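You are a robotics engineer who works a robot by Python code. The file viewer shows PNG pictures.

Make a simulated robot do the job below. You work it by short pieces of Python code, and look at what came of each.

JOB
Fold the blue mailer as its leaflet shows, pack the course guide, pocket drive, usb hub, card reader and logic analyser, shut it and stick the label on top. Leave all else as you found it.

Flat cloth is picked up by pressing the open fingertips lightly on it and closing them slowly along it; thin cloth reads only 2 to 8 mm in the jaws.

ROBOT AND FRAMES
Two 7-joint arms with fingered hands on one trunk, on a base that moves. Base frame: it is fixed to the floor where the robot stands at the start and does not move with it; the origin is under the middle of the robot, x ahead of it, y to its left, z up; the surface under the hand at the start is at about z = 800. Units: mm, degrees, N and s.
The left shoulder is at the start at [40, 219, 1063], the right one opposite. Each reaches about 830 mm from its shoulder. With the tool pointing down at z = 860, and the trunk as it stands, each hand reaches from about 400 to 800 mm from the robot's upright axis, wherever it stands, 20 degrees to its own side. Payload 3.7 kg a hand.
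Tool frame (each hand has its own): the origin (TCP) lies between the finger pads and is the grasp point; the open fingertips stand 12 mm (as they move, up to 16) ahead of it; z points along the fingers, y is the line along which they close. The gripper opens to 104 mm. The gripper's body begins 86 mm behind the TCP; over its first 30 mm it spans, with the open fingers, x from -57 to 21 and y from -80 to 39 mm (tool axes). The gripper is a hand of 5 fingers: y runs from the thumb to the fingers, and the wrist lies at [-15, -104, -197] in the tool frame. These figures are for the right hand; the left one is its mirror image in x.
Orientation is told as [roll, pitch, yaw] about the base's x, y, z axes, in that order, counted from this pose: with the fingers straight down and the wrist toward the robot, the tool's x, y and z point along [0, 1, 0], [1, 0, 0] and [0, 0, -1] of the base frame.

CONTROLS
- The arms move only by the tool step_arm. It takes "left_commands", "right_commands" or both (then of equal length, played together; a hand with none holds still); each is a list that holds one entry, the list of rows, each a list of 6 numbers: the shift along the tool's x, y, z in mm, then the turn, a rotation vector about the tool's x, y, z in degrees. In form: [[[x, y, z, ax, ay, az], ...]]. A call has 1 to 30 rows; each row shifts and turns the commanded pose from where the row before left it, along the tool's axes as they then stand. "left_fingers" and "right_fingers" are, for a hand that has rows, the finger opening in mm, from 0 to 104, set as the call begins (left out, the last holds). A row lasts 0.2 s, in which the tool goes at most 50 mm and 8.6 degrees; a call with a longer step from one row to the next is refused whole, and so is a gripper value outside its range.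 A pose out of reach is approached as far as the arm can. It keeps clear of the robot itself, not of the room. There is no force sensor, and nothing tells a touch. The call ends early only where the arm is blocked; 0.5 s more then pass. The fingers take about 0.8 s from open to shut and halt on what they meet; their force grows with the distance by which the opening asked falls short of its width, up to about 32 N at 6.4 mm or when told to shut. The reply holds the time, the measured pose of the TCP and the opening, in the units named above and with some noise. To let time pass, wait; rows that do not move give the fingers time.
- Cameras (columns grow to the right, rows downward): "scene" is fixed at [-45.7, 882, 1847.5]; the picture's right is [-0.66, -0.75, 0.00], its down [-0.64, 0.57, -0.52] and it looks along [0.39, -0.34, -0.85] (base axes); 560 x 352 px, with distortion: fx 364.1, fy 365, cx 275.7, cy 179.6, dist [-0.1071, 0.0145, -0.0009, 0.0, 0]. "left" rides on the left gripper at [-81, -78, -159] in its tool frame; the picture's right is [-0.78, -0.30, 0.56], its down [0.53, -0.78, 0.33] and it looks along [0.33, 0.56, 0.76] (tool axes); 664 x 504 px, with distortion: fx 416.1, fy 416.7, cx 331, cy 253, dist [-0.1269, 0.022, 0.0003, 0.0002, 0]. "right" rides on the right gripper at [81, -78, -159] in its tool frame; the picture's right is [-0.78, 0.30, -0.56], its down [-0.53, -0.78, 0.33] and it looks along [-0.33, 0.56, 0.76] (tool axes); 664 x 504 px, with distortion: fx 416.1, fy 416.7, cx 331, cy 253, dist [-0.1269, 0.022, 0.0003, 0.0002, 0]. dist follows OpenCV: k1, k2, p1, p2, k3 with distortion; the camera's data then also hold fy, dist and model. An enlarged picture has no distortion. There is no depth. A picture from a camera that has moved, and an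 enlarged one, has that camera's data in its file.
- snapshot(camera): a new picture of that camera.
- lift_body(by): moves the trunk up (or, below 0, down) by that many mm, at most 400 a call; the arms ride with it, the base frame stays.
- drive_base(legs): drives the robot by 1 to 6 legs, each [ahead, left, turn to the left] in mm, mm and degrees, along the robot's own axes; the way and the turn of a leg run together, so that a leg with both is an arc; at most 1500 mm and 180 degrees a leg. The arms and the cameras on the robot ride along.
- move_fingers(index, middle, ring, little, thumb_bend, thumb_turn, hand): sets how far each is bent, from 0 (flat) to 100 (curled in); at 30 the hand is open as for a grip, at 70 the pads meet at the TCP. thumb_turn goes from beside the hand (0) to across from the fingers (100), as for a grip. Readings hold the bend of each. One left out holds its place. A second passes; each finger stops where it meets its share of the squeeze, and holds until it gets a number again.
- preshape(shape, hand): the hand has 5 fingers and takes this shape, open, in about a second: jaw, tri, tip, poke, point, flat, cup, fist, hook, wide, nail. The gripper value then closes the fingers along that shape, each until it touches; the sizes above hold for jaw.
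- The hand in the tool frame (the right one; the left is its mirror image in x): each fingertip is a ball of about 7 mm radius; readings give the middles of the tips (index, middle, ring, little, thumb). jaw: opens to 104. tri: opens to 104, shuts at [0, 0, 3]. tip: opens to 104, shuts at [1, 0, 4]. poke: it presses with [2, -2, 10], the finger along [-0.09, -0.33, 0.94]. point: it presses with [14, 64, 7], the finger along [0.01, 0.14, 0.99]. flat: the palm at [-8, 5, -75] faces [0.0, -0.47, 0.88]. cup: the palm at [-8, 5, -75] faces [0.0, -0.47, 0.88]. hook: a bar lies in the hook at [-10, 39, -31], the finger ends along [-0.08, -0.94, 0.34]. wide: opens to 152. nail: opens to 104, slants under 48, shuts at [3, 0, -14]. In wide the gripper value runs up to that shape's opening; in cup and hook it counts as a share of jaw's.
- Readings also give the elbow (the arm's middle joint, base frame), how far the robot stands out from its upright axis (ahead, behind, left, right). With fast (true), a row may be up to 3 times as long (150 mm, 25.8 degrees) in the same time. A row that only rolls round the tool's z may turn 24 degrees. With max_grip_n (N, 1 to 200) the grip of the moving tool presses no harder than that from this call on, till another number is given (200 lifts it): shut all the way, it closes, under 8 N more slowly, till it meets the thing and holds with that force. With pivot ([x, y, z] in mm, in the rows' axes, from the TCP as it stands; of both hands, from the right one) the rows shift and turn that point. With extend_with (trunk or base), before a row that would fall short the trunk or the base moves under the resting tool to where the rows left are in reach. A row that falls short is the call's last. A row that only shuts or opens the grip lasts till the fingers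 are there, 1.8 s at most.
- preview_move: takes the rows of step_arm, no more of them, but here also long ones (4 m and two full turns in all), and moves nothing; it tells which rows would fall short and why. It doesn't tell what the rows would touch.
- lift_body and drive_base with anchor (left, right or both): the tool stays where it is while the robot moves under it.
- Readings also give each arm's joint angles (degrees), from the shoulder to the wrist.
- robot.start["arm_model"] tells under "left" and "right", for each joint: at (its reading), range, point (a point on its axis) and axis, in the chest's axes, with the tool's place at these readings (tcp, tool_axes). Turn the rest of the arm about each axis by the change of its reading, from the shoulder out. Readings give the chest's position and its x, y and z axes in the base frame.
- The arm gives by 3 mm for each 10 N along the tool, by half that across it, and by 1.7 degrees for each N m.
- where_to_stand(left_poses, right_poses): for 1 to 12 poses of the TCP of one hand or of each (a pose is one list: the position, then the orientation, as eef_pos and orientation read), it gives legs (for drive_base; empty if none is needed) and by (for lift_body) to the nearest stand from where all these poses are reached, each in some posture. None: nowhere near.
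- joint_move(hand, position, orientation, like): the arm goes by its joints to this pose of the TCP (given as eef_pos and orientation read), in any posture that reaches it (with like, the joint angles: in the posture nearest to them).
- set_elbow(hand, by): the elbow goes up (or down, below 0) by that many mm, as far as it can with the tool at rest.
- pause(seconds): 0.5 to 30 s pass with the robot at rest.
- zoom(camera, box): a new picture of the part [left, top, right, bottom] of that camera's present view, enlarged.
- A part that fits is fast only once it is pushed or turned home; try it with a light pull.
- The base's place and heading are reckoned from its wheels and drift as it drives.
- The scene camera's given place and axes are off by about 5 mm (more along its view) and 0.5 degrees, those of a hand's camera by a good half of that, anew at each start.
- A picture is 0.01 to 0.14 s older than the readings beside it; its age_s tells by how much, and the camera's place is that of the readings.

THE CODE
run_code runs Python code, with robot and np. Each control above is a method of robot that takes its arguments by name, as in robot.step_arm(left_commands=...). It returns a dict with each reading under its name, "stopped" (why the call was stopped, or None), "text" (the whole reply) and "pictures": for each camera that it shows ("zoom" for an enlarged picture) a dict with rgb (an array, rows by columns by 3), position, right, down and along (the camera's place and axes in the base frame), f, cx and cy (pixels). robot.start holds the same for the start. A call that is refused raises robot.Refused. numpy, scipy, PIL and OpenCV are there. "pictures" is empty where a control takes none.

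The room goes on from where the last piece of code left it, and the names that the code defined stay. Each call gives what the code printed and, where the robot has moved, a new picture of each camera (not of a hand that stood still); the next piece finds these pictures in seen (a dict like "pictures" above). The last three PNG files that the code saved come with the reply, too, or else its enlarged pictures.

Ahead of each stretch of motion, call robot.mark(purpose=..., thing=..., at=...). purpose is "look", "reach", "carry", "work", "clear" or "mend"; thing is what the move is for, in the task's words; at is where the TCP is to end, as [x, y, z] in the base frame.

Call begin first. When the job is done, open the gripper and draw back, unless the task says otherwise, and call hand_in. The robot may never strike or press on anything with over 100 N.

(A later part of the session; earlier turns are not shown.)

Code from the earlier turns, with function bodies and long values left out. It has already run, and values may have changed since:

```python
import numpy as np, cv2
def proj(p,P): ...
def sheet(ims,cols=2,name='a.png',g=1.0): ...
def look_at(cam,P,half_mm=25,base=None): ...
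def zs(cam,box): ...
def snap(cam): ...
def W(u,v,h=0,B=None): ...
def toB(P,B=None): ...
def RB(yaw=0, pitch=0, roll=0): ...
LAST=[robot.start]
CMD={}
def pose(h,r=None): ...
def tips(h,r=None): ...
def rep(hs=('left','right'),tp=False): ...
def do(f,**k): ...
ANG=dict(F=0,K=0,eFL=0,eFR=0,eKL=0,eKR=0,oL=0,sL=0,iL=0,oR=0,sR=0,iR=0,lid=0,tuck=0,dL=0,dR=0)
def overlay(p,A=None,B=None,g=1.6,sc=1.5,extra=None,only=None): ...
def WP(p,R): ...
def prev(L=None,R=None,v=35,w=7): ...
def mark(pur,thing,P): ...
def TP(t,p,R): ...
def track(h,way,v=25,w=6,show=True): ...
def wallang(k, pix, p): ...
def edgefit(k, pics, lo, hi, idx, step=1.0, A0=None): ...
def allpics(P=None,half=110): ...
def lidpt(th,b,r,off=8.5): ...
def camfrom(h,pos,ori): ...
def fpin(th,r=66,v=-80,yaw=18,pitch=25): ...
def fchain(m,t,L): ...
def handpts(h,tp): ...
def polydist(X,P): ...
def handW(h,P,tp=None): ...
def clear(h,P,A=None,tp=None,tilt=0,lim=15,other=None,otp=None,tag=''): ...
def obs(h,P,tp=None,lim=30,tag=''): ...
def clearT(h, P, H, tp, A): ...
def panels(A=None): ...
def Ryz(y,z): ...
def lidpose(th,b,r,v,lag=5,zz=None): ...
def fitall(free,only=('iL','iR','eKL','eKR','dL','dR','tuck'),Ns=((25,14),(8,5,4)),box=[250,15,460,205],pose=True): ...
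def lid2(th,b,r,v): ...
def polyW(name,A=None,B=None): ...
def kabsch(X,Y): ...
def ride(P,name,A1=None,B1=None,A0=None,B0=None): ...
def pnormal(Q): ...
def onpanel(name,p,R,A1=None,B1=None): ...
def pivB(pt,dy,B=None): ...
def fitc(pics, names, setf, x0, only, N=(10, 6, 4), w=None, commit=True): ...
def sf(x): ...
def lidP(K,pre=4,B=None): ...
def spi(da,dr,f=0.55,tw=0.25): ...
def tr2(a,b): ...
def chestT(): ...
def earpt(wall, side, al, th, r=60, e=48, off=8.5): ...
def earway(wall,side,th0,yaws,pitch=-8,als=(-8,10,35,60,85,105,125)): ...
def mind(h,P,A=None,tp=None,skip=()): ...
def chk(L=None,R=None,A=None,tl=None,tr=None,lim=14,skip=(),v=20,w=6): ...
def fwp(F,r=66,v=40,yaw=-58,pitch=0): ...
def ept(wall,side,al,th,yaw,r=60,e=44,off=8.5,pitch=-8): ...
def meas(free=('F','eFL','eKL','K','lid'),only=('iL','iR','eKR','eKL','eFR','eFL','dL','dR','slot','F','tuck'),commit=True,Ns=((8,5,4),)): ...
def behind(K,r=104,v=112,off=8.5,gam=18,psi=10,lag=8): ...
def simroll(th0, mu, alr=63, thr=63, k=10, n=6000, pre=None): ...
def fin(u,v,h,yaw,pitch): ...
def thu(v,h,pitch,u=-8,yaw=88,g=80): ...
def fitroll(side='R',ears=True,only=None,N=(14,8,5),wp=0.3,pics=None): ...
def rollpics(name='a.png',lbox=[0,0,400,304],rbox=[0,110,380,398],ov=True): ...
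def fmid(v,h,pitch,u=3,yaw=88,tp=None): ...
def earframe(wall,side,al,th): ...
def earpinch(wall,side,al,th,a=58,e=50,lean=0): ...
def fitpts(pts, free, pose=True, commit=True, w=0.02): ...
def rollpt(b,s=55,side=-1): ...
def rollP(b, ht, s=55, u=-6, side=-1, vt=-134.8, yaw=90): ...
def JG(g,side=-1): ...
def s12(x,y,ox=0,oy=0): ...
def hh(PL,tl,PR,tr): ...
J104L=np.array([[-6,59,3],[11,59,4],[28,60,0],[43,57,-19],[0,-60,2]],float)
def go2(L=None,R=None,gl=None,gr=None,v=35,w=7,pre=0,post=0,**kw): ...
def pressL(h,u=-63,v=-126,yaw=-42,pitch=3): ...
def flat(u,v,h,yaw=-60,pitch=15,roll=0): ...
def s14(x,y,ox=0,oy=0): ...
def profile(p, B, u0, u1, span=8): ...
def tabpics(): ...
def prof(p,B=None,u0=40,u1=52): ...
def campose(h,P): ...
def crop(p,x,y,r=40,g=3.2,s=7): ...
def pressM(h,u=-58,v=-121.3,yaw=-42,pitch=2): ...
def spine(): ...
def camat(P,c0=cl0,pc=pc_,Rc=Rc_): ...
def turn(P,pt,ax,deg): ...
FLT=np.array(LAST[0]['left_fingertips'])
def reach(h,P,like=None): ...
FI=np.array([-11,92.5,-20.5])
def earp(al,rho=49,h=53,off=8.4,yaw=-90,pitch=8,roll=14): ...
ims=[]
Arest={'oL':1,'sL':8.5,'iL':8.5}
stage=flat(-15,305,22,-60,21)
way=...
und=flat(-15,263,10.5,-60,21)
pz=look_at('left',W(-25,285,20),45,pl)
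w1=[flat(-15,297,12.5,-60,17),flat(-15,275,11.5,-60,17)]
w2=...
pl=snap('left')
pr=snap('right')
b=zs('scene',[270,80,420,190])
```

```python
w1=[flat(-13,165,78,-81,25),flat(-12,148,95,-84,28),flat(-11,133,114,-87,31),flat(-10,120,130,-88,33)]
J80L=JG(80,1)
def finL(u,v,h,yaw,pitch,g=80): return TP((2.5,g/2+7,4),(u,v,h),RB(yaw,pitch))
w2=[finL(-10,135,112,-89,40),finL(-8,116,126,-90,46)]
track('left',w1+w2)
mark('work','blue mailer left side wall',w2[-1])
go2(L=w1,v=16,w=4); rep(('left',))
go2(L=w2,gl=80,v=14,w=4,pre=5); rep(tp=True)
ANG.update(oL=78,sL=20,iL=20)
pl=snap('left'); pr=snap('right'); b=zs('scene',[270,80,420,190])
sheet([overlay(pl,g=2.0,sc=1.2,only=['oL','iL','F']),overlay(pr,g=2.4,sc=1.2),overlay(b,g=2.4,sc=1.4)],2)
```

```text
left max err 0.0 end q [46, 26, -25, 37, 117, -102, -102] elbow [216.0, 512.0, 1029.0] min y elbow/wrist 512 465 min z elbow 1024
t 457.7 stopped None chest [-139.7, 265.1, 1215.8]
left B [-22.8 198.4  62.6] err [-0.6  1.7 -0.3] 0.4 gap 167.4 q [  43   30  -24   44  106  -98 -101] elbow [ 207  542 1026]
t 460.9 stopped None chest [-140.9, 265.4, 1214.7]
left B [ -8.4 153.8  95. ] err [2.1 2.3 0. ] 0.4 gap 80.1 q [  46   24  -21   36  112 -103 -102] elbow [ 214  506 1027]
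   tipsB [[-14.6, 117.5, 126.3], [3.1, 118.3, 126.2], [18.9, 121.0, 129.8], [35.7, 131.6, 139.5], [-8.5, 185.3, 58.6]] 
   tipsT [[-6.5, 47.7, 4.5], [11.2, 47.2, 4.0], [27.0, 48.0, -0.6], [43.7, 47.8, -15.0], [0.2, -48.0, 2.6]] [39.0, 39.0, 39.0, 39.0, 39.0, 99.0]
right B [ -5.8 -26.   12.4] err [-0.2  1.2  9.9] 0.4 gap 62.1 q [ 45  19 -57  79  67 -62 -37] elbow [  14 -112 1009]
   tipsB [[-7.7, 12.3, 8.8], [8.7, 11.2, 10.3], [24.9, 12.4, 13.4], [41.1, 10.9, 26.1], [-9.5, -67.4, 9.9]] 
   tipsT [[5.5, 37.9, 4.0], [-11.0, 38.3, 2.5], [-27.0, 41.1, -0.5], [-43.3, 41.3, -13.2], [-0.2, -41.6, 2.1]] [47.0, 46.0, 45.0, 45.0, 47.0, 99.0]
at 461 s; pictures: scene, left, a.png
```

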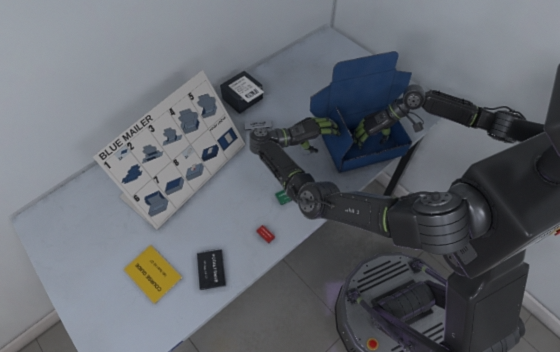

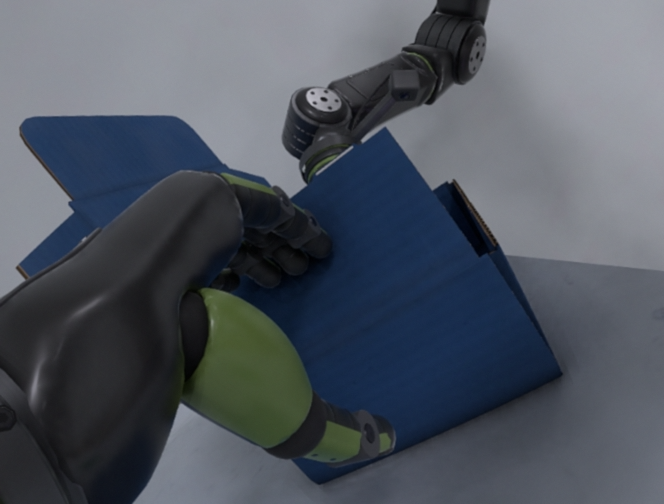

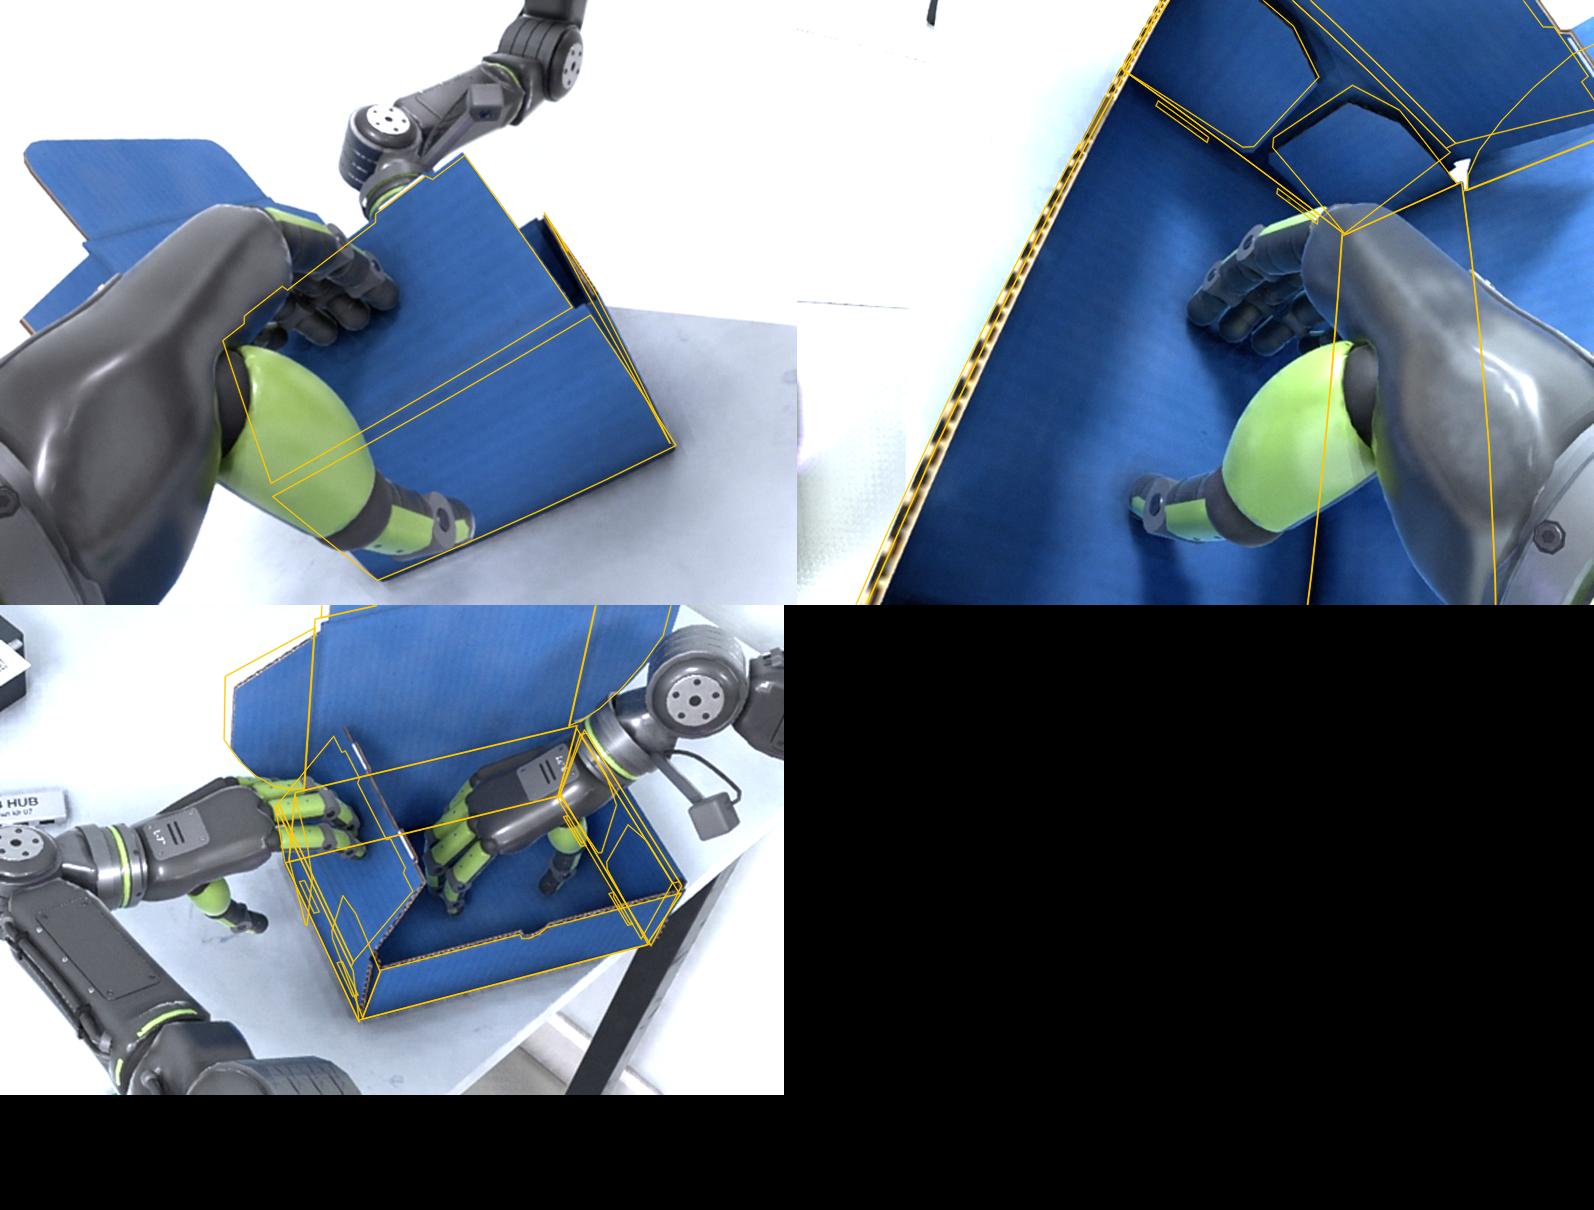

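```python
Pa=finL(-7,96,128,-90,49); Pb,gb=rollP(60,53,s=60,side=1); Pc,gc=rollP(76,40,s=58,side=1); Pd,gd=rollP(94,27,s=56,side=1)
print(gb,gc,gd); track('left',[Pa,Pb,Pc,Pd])
for P,bb in((Pb,60),(Pc,76),(Pd,94)): clear('left',P,{'oL':90,'sL':bb/2,'iL':bb/2},J80L,lim=12,other=pose('right')); clear('right',pose('right'),{'oL':90,'sL':bb/2,'iL':bb/2},lim=20)
mark('work','blue mailer left inner wall',Pd)
go2(L=[Pa,Pb,Pc],v=14,w=4); rep(('left',),tp=True)
e=np.linalg.norm(pose('left')[0]-CMD['left'][0]); print(e)
ANG.update(oL=90,sL=38,iL=38)
if e<4.2:
    go2(L=[Pd],v=10,w=4); rep(tp=True); ANG.update(sL=47,iL=47)
pl=snap('left'); pr=snap('right'); b=zs('scene',[290,90,400,170]); pz=look_at('left',W(-78,122,80),25,pl)
sheet([overlay(pl,g=2.0,sc=1.2,only=['oL','iL','F']),overlay(pr,g=2.8,sc=1.2,only=['none']),overlay(b,g=2.4,sc=1.4),overlay(pz,g=2.4,sc=1.2,only=['none'])],2)
```

```text
77.5072062302284 80.52224472679515 78.98585397604478
left max err 0.0 end q [43, 21, -25, 42, 110, -95, -101] elbow [204.0, 492.0, 1009.0] min y elbow/wrist 491 414 min z elbow 1009
 left [-6, 108, 90] eFL:thumbtip 8; eKL:thumbtip 7; oL:thumbtip 2; iL:indextip 0
 right [-6, -26, 12] base:indextip -1; table:indextip 2
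 left [-6, 104, 76] eFL:thumbtip 7; eKL:thumbtip 6; oL:thumbtip 1; iL:indextip -0
 right [-6, -26, 12] base:indextip -1; table:indextip 2
 left [-6, 102, 61] eFL:thumbtip 7; eKL:thumbtip 5; oL:thumbtip 1; iL:middletip 0; HAND middletip/middle 32
 right [-6, -26, 12] base:indextip -1; iL:middle 16; table:indextip 2
t 462.4 stopped None chest [-141.4, 265.0, 1214.1]
left B [ -5.7 104.4  75. ] err [ 0.3  0.6 -1.2] 0.4 gap 80.1 q [  43   21  -24   42  113  -97 -100] elbow [ 207  491 1009]
   tipsB [[-11.4, 68.6, 105.3], [4.9, 67.9, 107.3], [21.4, 71.2, 109.6], [38.1, 81.6, 119.5], [-5.7, 136.2, 38.9]] 
   tipsT [[-5.8, 46.7, 4.3], [10.5, 48.6, 3.4], [27.0, 48.0, -0.6], [43.7, 47.8, -15.0], [0.2, -48.0, 2.6]] [39.0, 39.0, 39.0, 39.0, 39.0, 99.0]
1.3584848991457454
t 463.3 stopped None chest [-141.5, 264.6, 1214.1]
left B [ -5.6 103.5  61.4] err [0.4 1.3 0.7] 0.2 gap 81.3 q [  43   21  -25   42  110  -95 -101] elbow [ 205  492 1006]
   tipsB [[-11.1, 64.3, 90.2], [4.9, 64.9, 91.2], [21.4, 68.0, 93.7], [38.1, 77.7, 104.3], [-5.4, 137.6, 27.5]] 
   tipsT [[-5.5, 48.4, 4.5], [10.5, 48.6, 3.4], [27.0, 48.0, -0.6], [43.7, 47.8, -15.0], [0.2, -48.0, 2.6]] [38.0, 38.0, 39.0, 39.0, 39.0, 99.0]
right B [ -5.8 -26.2  12.4] err [-0.2  1.   9.9] 0.4 gap 62.1 q [ 45  19 -57  79  67 -62 -36] elbow [  14 -106 1009]
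   tipsB [[-7.7, 12.1, 8.8], [8.7, 10.9, 10.3], [24.9, 12.2, 13.4], [41.1, 10.7, 26.1], [-9.6, -67.6, 9.9]] 
   tipsT [[5.5, 37.9, 4.0], [-11.0, 38.3, 2.5], [-27.0, 41.1, -0.5], [-43.3, 41.3, -13.2], [-0.2, -41.6, 2.1]] [47.0, 46.0, 45.0, 45.0, 47.0, 99.0]
at 463 s; pictures: scene, left, a.png
```

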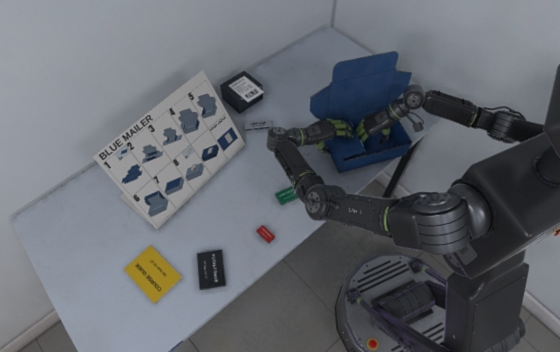

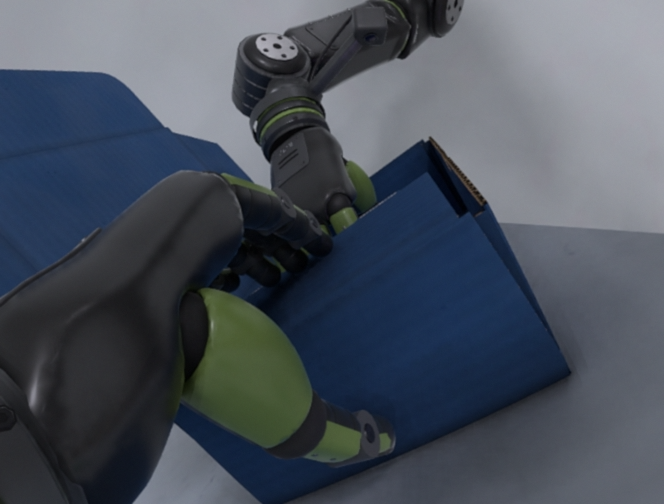

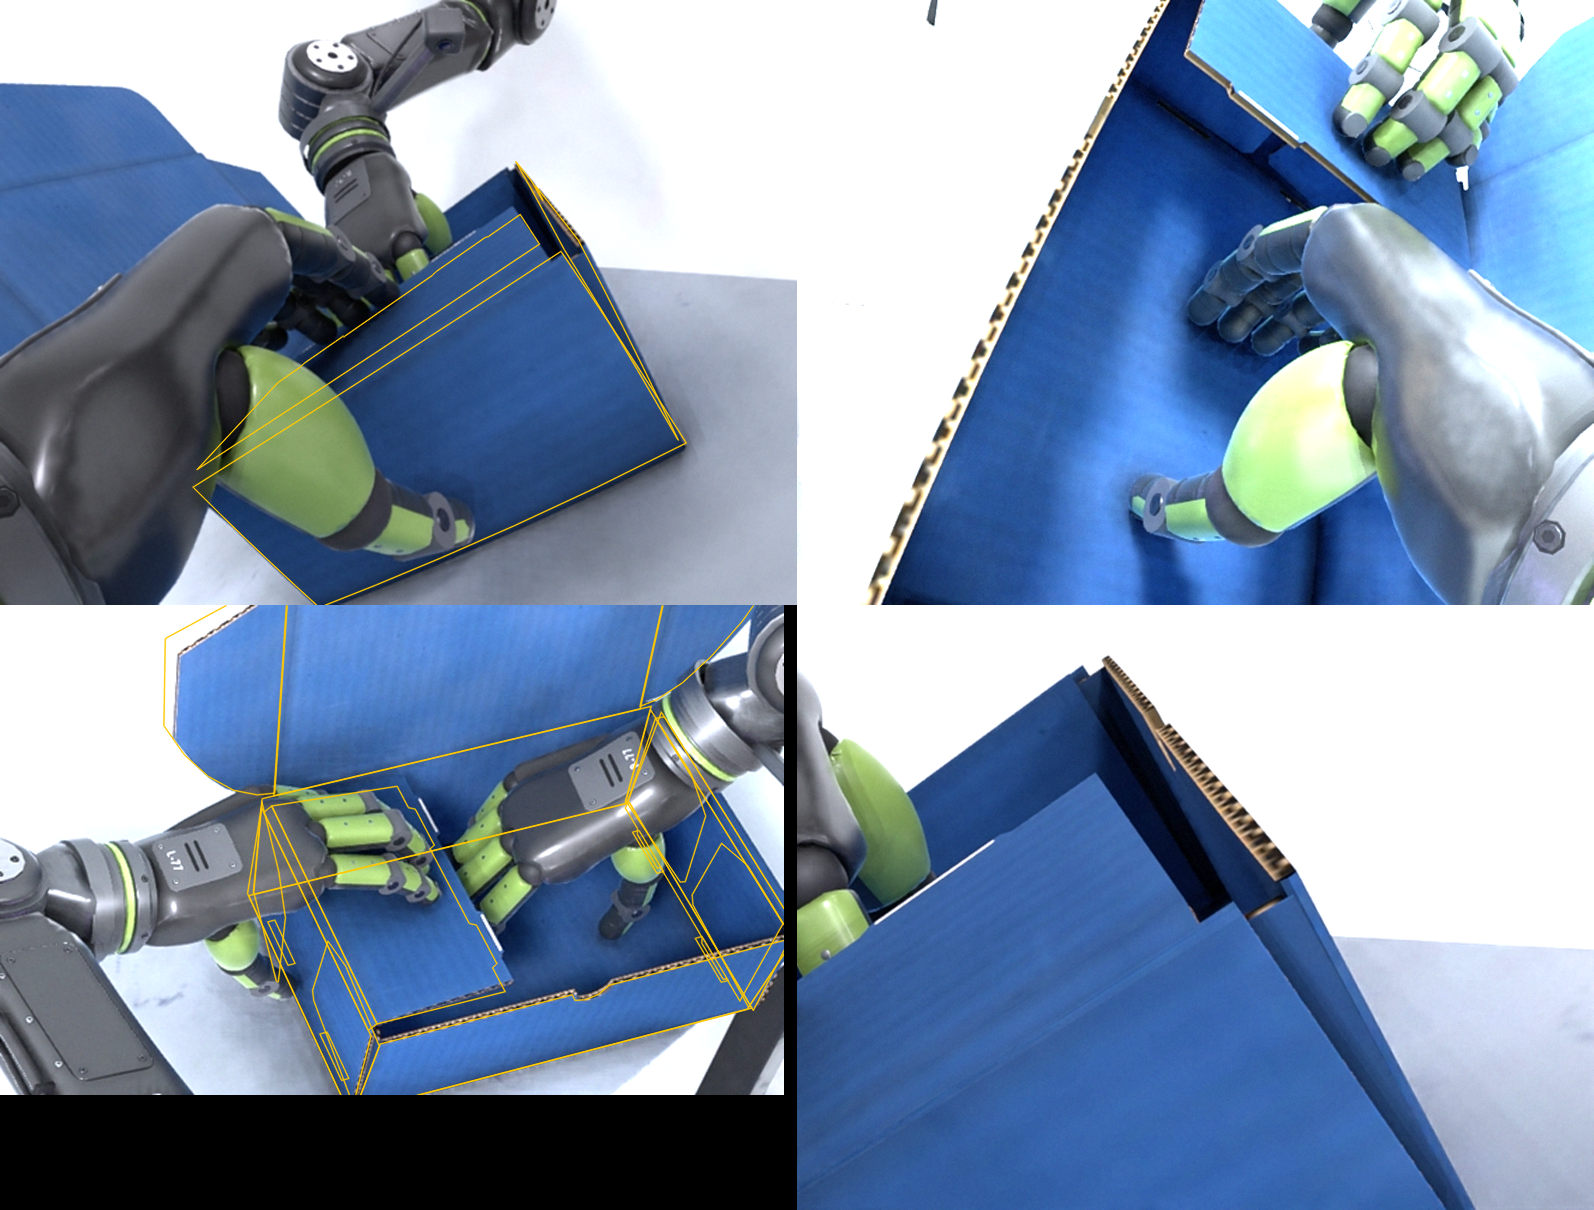

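```python
steps=[(115,52),(140,47),(160,35)]
mark('work','blue mailer left inner wall',rollP(178,33,side=1)[0])
for bb,ht in steps:
    P,g=rollP(bb,ht,side=1)
    go2(L=[P],gl=g,v=11,w=5); e=np.linalg.norm(pose('left')[0]-CMD['left'][0]); ANG.update(sL=min(bb/2,65),iL=bb-min(bb/2,65))
    print(bb,round(g),round(e,1),LAST[0]['left_finger_gap'],[toB(t).round().tolist() for t in tips('left')[[0,1,4]]])
    if e>4: break
rep(tp=True)
pl=snap('left'); pr=snap('right'); pz=look_at('right',W(-43,118,3),25,pr); pz2=look_at('left',W(-78,122,80),14,pl)
sheet([overlay(pl,g=2.0,sc=1.2,only=['oL','iL','F']),overlay(pr,g=2.8,sc=1.2,only=['none']),overlay(pz,g=3,sc=1.2,only=['none']),overlay(pz2,g=2.6,sc=1.2,only=['none'])],2)
```

```text
115 55 2.3 60.2 [[-12.0, 64.0, 69.0], [4.0, 63.0, 68.0], [-6.0, 135.0, 52.0]]
140 42 1.6 52.8 [[-11.0, 72.0, 45.0], [6.0, 72.0, 44.0], [-5.0, 136.0, 48.0]]
160 27 2.0 37.5 [[-13.0, 89.0, 32.0], [5.0, 89.0, 32.0], [-7.0, 136.0, 37.0]]
t 467.1 stopped None chest [-139.4, 264.6, 1214.1]
left B [ -6.2 115.7  37.5] err [-0.2  2.   0.1] 0.3 gap 37.5 q [ 47  27 -43  71  79 -85 -71] elbow [ 218  512 1026]
   tipsB [[-12.5, 88.8, 32.2], [4.8, 88.9, 31.7], [20.7, 81.4, 35.6], [36.6, 88.4, 48.3], [-6.7, 136.1, 36.7]] 
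   tipsT [[-6.4, 27.1, 3.9], [10.9, 27.1, 4.3], [26.8, 34.4, 0.0], [42.7, 26.8, -12.4], [-0.5, -20.4, 1.9]] [55.0, 55.0, 50.0, 58.0, 58.0, 100.0]
right B [ -5.8 -26.3  12.4] err [-0.1  0.9  9.9] 0.5 gap 62.1 q [ 45  19 -57  79  67 -62 -36] elbow [  14 -106 1009]
   tipsB [[-7.7, 12.0, 8.8], [8.8, 10.8, 10.3], [24.9, 12.1, 13.4], [41.1, 10.6, 26.2], [-9.4, -67.9, 10.1]] 
   tipsT [[5.5, 37.9, 4.0], [-11.0, 38.3, 2.5], [-27.0, 41.1, -0.5], [-43.3, 41.3, -13.2], [-0.3, -41.8, 1.9]] [46.0, 46.0, 45.0, 45.0, 47.0, 99.0]
at 468 s; pictures: scene, left, a.png
```

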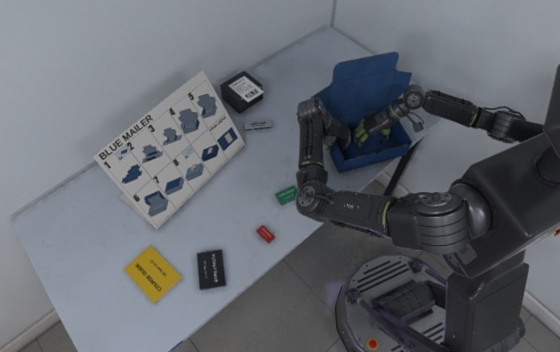

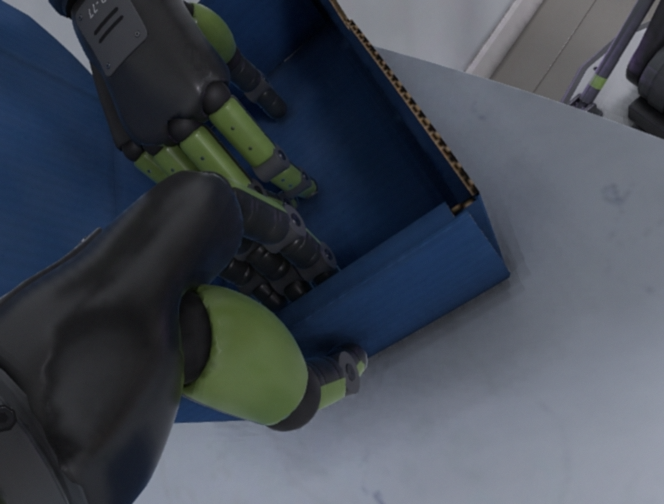

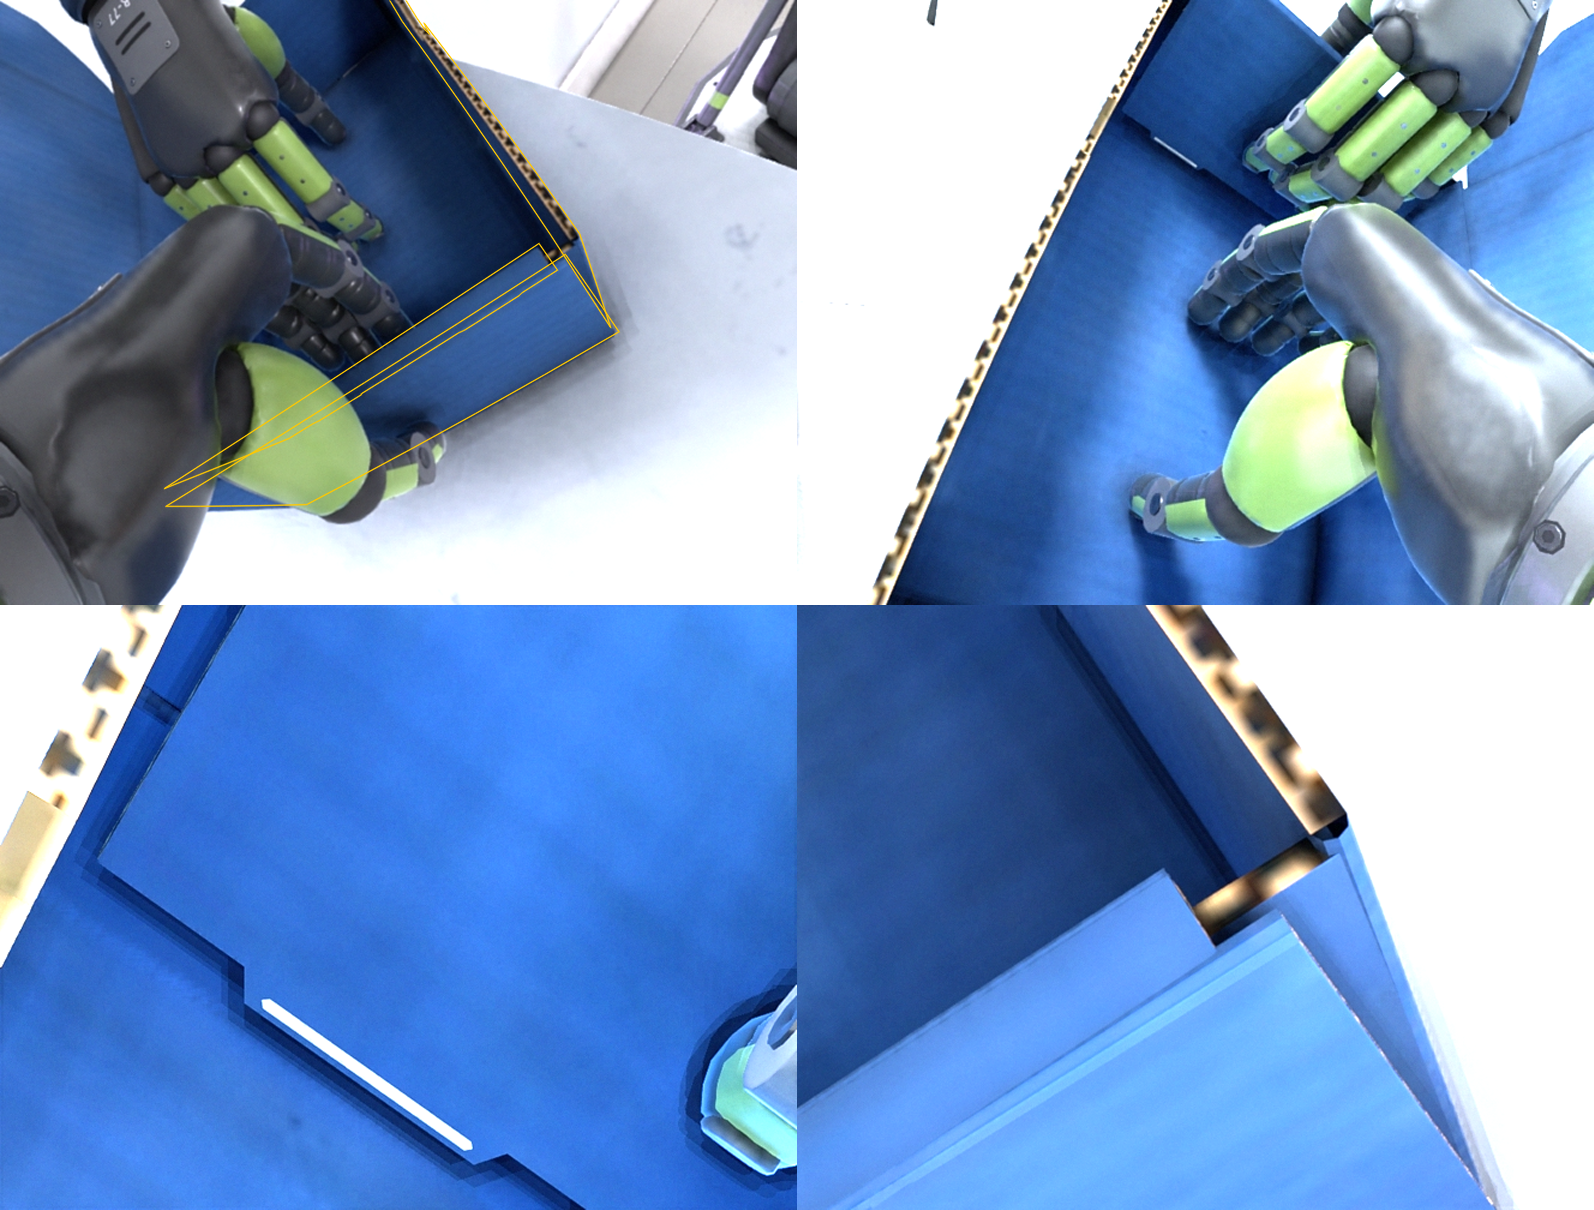

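```python
P=WP((-6,122.5,35),RB(-90,1))
mark('work','blue mailer left inner wall',P)
go2(L=[P],gl=0,v=4,w=3,post=4,max_grip_n=15); rep(tp=True); ANG.update(sL=62,iL=118)
pl=snap('left'); pr=snap('right'); pz=look_at('right',W(-43,118,3),20,pr); pz2=look_at('left',W(-78,122,80),14,pl); pz3=look_at('left',W(-43,-118,3),20,pl)
sheet([overlay(pz3,g=3,sc=1.2,only=['none']),overlay(pr,g=2.8,sc=1.2,only=['none']),overlay(pz,g=3,sc=1.2,only=['none']),overlay(pz2,g=2.6,sc=1.2,only=['none'])],2)
```

```text
t 470.1 stopped None chest [-141.4, 263.0, 1213.0]
left B [ -5.9 121.5  35.8] err [ 0.1 -1.   0.8] 0.4 gap 23.5 q [ 45  28 -41  69  82 -84 -75] elbow [ 211  519 1024]
   tipsB [[-11.5, 101.5, 31.5], [5.3, 101.1, 32.2], [21.1, 96.2, 37.5], [36.8, 105.4, 47.8], [-6.9, 131.9, 34.4]] 
   tipsT [[-5.5, 20.0, 4.7], [11.3, 20.3, 4.1], [27.2, 25.2, -1.1], [42.8, 16.2, -11.6], [-1.0, -10.4, 1.2]] [60.0, 60.0, 57.0, 64.0, 64.0, 100.0]
right B [ -5.8 -26.5  12.4] err [-0.1  0.7  9.9] 0.4 gap 61.8 q [ 45  19 -57  79  67 -62 -36] elbow [  14 -106 1009]
   tipsB [[-7.7, 11.8, 8.8], [8.6, 11.9, 9.5], [24.9, 11.9, 13.4], [41.1, 10.4, 26.1], [-9.6, -66.9, 9.3]] 
   tipsT [[5.5, 37.9, 4.0], [-10.7, 39.6, 3.3], [-27.0, 41.1, -0.5], [-43.3, 41.3, -13.2], [0.0, -40.6, 2.7]] [46.0, 45.0, 45.0, 45.0, 47.0, 99.0]
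at 471 s; pictures: scene, left, a.png
```

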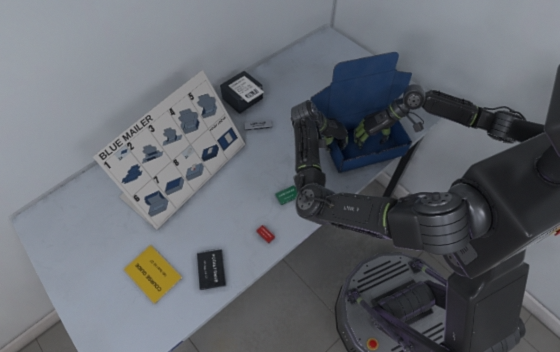

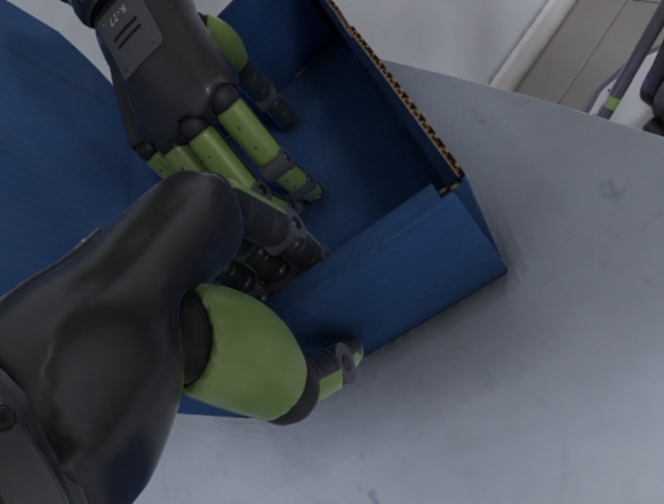

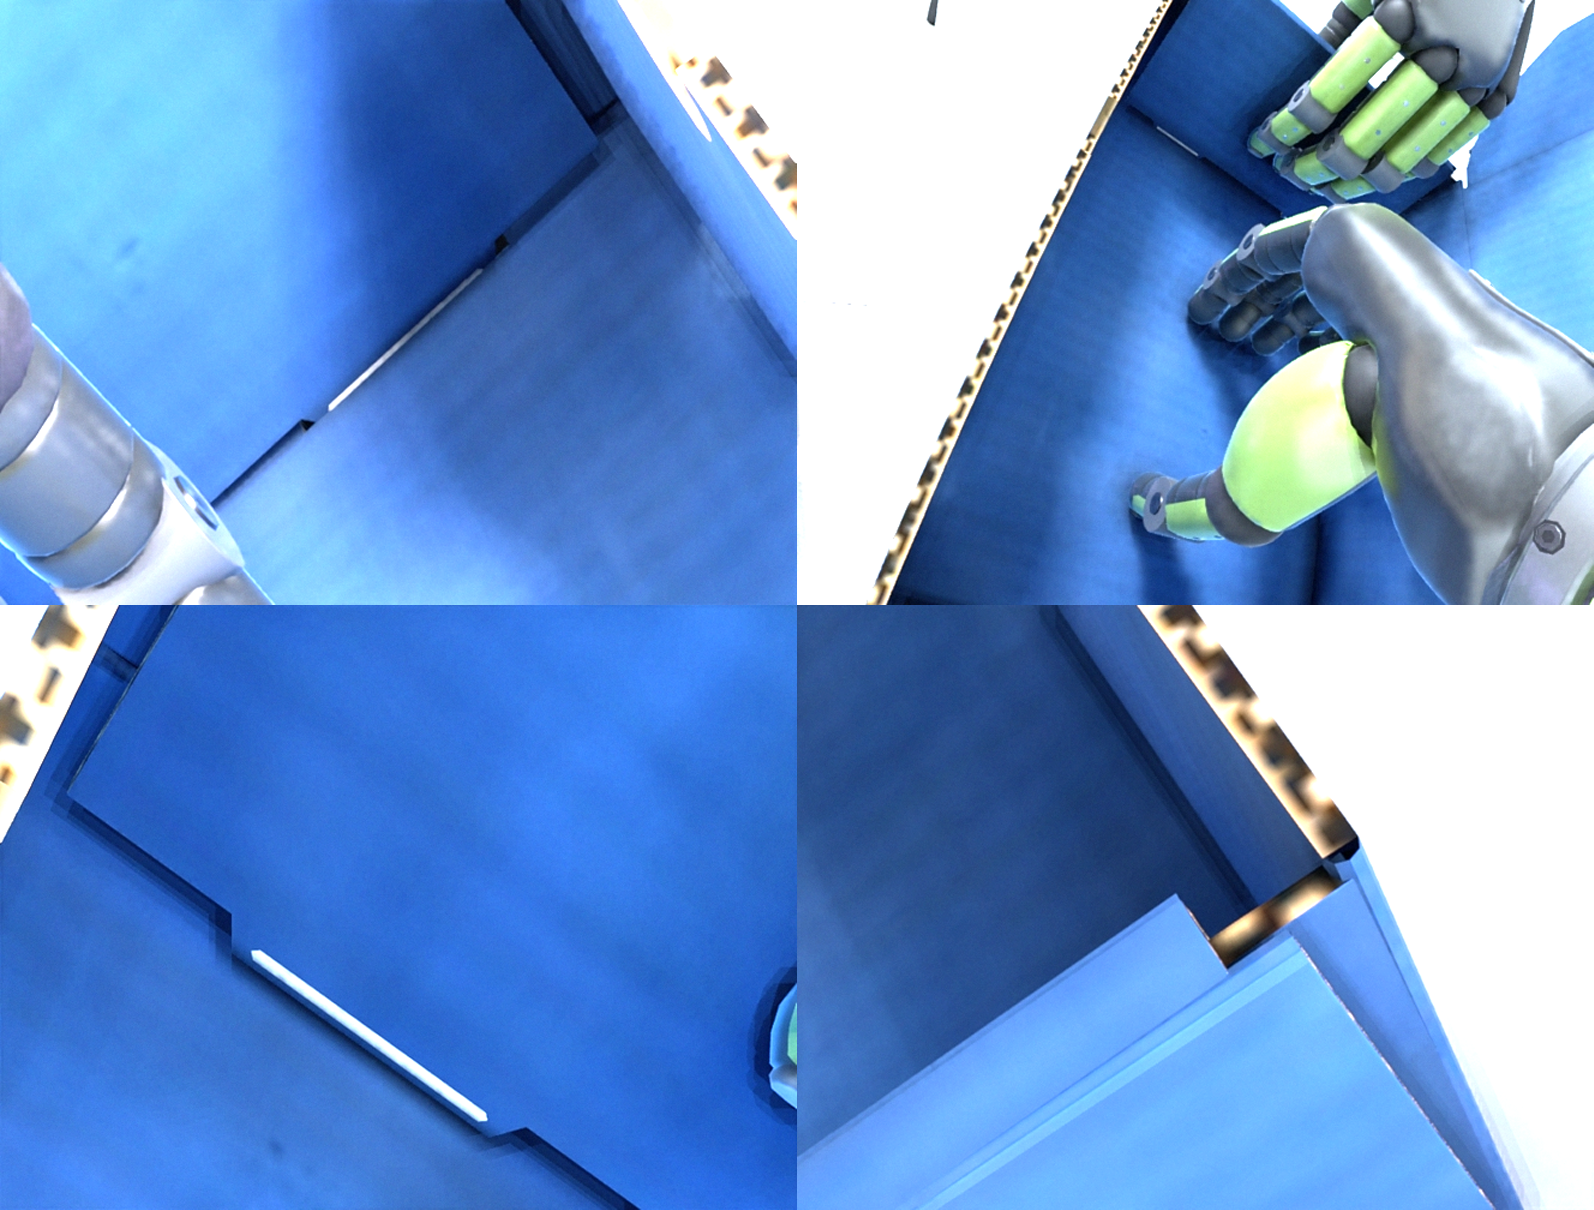

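```python
P=WP((-6,123.5,36),RB(-90,1))
go2(L=[P],gl=0,v=4,w=3,post=5,max_grip_n=26); rep(('left',),tp=True)
def lefttab(name='a.png'):
    pl=snap('left'); pr=snap('right'); pz=look_at('right',W(-43,118,3),20,pr); pz2=look_at('left',W(-78,122,80),14,pl)
    ims=[overlay(pz,g=3,sc=1.2,only=['none']),overlay(pz2,g=2.6,sc=1.2,only=['none'])]; sheet(ims,2,name); return ims
T0=lefttab()
```

```text
t 472.7 stopped None chest [-140.2, 265.3, 1214.2]
left B [ -6.3 126.4  34.9] err [-0.3  2.9 -1.1] 0.4 gap 12.6 q [ 45  28 -41  69  82 -85 -76] elbow [ 212  521 1022]
   tipsB [[-11.5, 113.3, 32.6], [4.7, 113.2, 32.7], [20.5, 111.8, 36.0], [35.6, 113.1, 47.7], [-7.2, 131.8, 34.9]] 
   tipsT [[-5.1, 13.1, 2.6], [11.1, 13.1, 2.5], [26.9, 14.5, -0.8], [42.0, 13.4, -12.6], [-0.9, -5.4, -0.1]] [66.0, 66.0, 65.0, 67.0, 68.0, 100.0]
at 473 s; pictures: scene, left, a.png
```

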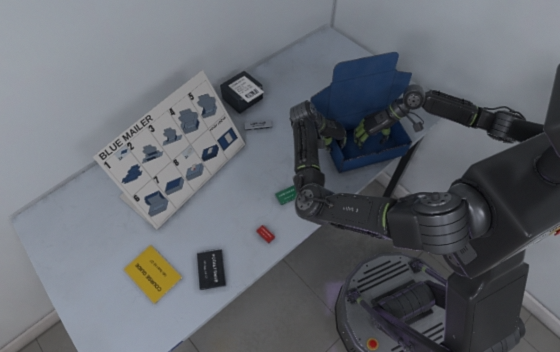

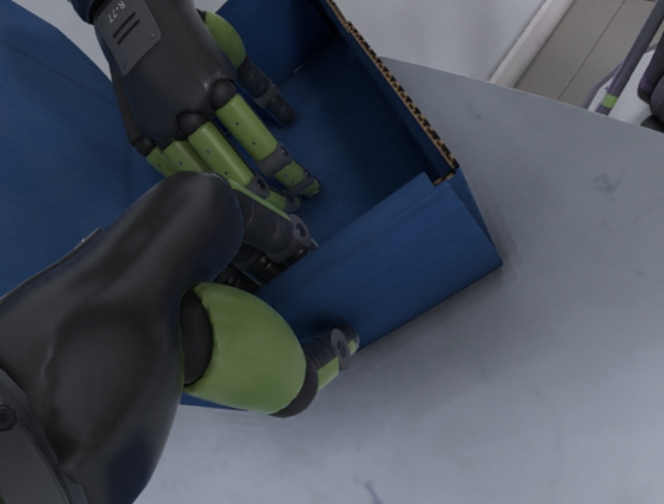

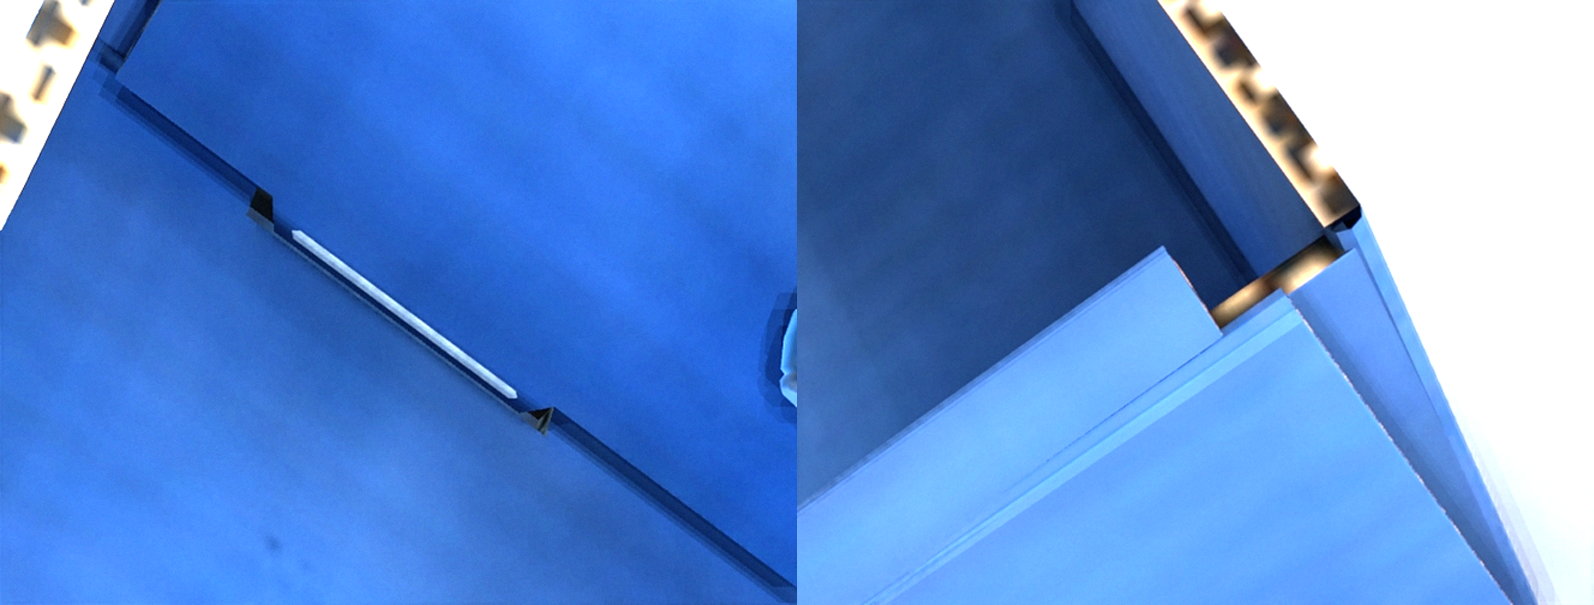

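```python
J104R=J104L*[-1,1,1]
def pressR(h,u=-58,v=121.0,yaw=42,pitch=2): return TP((-11.2,59.3,3.8),(u,v,h),RB(yaw,pitch,0))
way=[WP((-6,-27,45),RB(85,1)),WP((-25,-18,105),RB(76,1)),WP((-80,30,125),RB(55,2)),pressR(118,-62,108),pressR(98)]
chk(R=way,tr=J104R,lim=14); prev(R=way)
```

```text
rows 14 {('right', 'base'): (8, 'thumbtip', 0), ('right', 'table'): (11, 'thumbtip', 0), 'hands': (8, 'palm', 'littletip', 13), ('right', 'eFL'): (12, 'middletip', 13), ('right', 'oL'): (10, 'middletip', 13), ('right', 'iL'): (6, 'middletip', 13)}
right max err 0.0 end q [60, 7, -84, 104, 28, -78, 59] elbow [85.0, -60.0, 1059.0] min y elbow/wrist -141 13 min z elbow 1013
    q4 80.0 110.0 q6 -82.0 -62.0
PREVIEW 9 every row is in reach
right fingertips at the last pose, as now bent (base frame): [[310.0, 281.0, 899.0], [316.0, 265.0, 900.0], [323.0, 250.0, 903.0], [328.0, 235.0, 916.0], [236.0, 252.0, 898.0]]
at 473 s; pictures: scene
```

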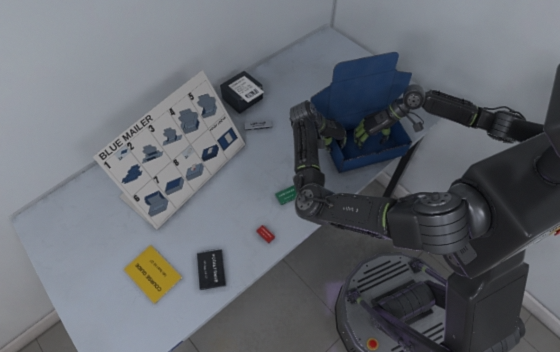

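```python
P=WP((-6,123.5,33),RB(-90,1))
go2(L=[P],gl=0,post=2,max_grip_n=9)
mark('reach','blue mailer left wall top',way[-1])
go2(R=way,gr=104,v=32,max_grip_n=200); rep(tp=True)
def spL():
    a=look_at('left',W(-78,122,80),14); c=look_at('right',W(-76,122,80),12); return [overlay(a,g=2.6,sc=1.2,only=['none']),overlay(c,g=2.8,sc=1.2,only=['none'])]
S0=spL(); sheet(S0,2)
```

```text
t 475.9 stopped None chest [-139.3, 264.7, 1214.1]
left B [ -3.5 125.3  34.5] err [2.5 1.8 1.5] 0.5 gap 12.3 q [ 45  28 -41  69  82 -84 -76] elbow [ 214  521 1020]
   tipsB [[-8.8, 112.1, 32.0], [7.1, 113.5, 31.3], [22.8, 112.8, 34.2], [38.4, 112.1, 47.5], [-3.5, 133.5, 32.4]] 
   tipsT [[-5.3, 13.2, 2.8], [10.6, 11.7, 3.5], [26.3, 12.4, 0.6], [42.0, 13.4, -12.6], [0.0, -8.2, 1.9]] [67.0, 67.0, 66.0, 67.0, 66.0, 100.0]
right B [-111.1   90.9   99.8] err [-1.4  1.4  0.1] 0.5 gap 97.8 q [ 42   2 -67 105  16 -87  41] elbow [ 39 -15 983]
   tipsB [[-72.8, 133.4, 99.5], [-59.4, 122.0, 98.1], [-48.2, 111.0, 102.0], [-41.1, 96.8, 121.5], [-155.0, 51.1, 95.7]] 
   tipsT [[6.1, 56.8, 2.4], [-11.3, 59.1, 4.1], [-26.9, 60.3, 0.3], [-42.4, 56.9, -19.2], [-0.4, -59.4, 1.8]] [31.0, 30.0, 30.0, 30.0, 33.0, 97.0]
at 477 s; pictures: scene, right, a.png
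```

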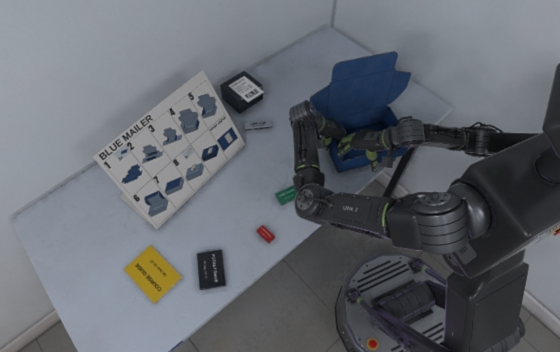

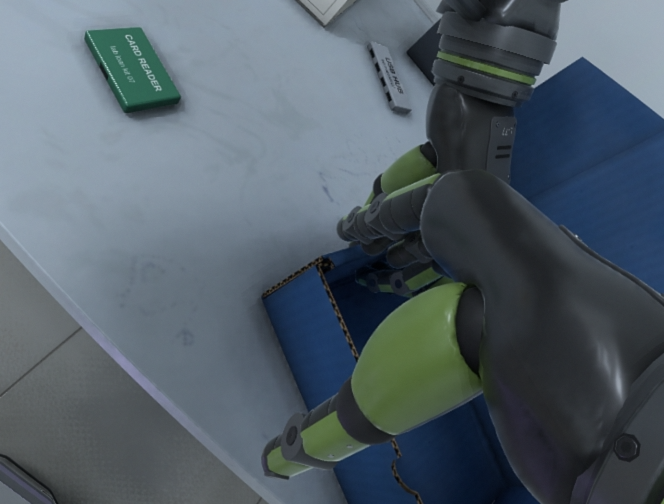

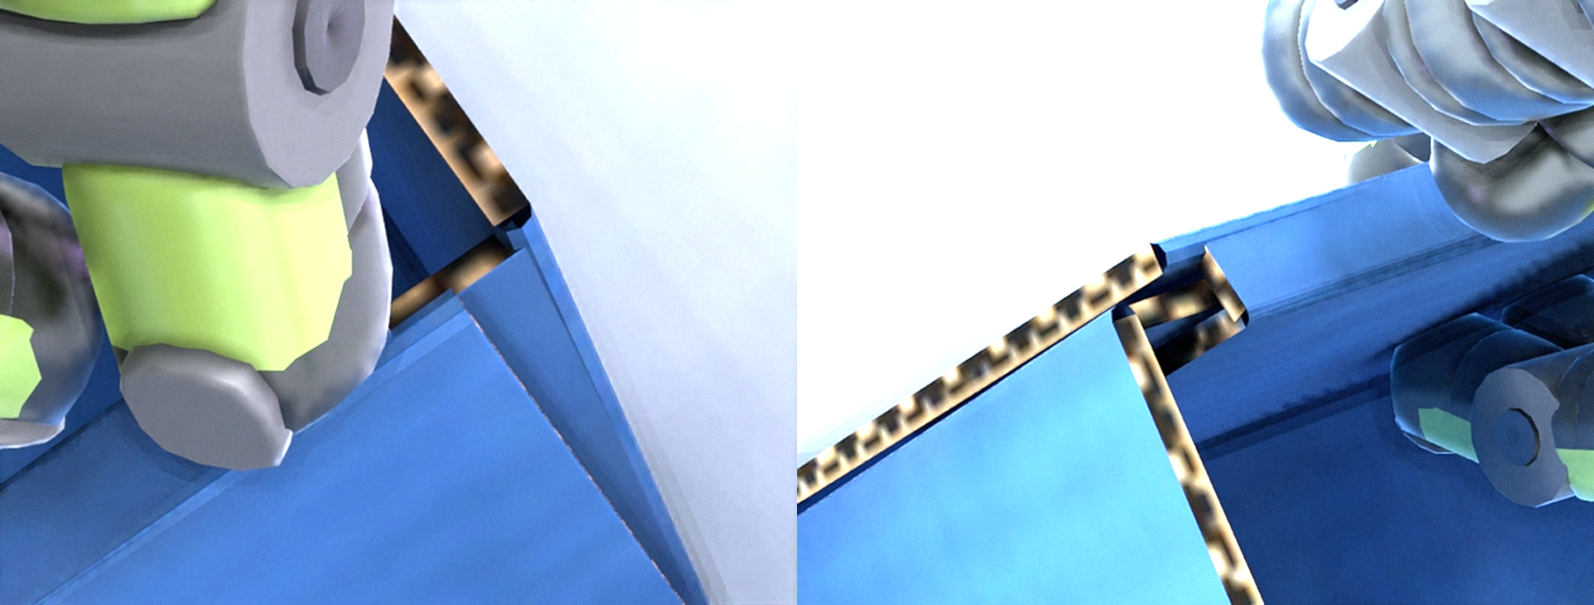

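```python
Pp=pressR(72,-57,118.5)
mark('work','blue mailer left wall tabs',Pp)
go2(R=[pressR(92,-57,118.8),Pp],v=6,post=2); rep(tp=True)
S1=spL(); sheet(S0+S1,2)
```

```text
t 478.9 stopped None chest [-142.2, 265.2, 1213.3]
left B [ -3.7 126.9  33.6] err [2.3 3.4 0.6] 0.2 gap 12.3 q [ 46  28 -41  68  82 -84 -76] elbow [ 213  518 1028]
   tipsB [[-10.0, 114.4, 31.3], [6.9, 115.1, 30.3], [23.2, 114.7, 35.1], [38.3, 113.7, 46.5], [-3.7, 135.1, 31.5]] 
   tipsT [[-6.3, 12.5, 2.5], [10.6, 11.7, 3.5], [26.9, 12.2, -1.2], [42.0, 13.4, -12.6], [0.0, -8.2, 1.9]] [67.0, 67.0, 66.0, 67.0, 66.0, 100.0]
right B [-110.6   90.1   85. ] err [-1.9  3.  11.3] 2.7 gap 97.4 q [ 40   4 -68 105  13 -82  41] elbow [ 27 -25 976]
   tipsB [[-72.6, 132.7, 87.2], [-59.0, 122.2, 87.5], [-48.0, 110.5, 89.8], [-41.3, 95.8, 109.0], [-154.0, 50.1, 78.3]] 
   tipsT [[6.1, 56.8, 2.4], [-10.8, 59.8, 2.5], [-26.9, 60.3, 0.3], [-42.4, 56.9, -19.2], [-0.4, -59.4, 1.8]] [31.0, 30.0, 30.0, 30.0, 33.0, 97.0]
at 479 s; pictures: scene, right, a.png
```

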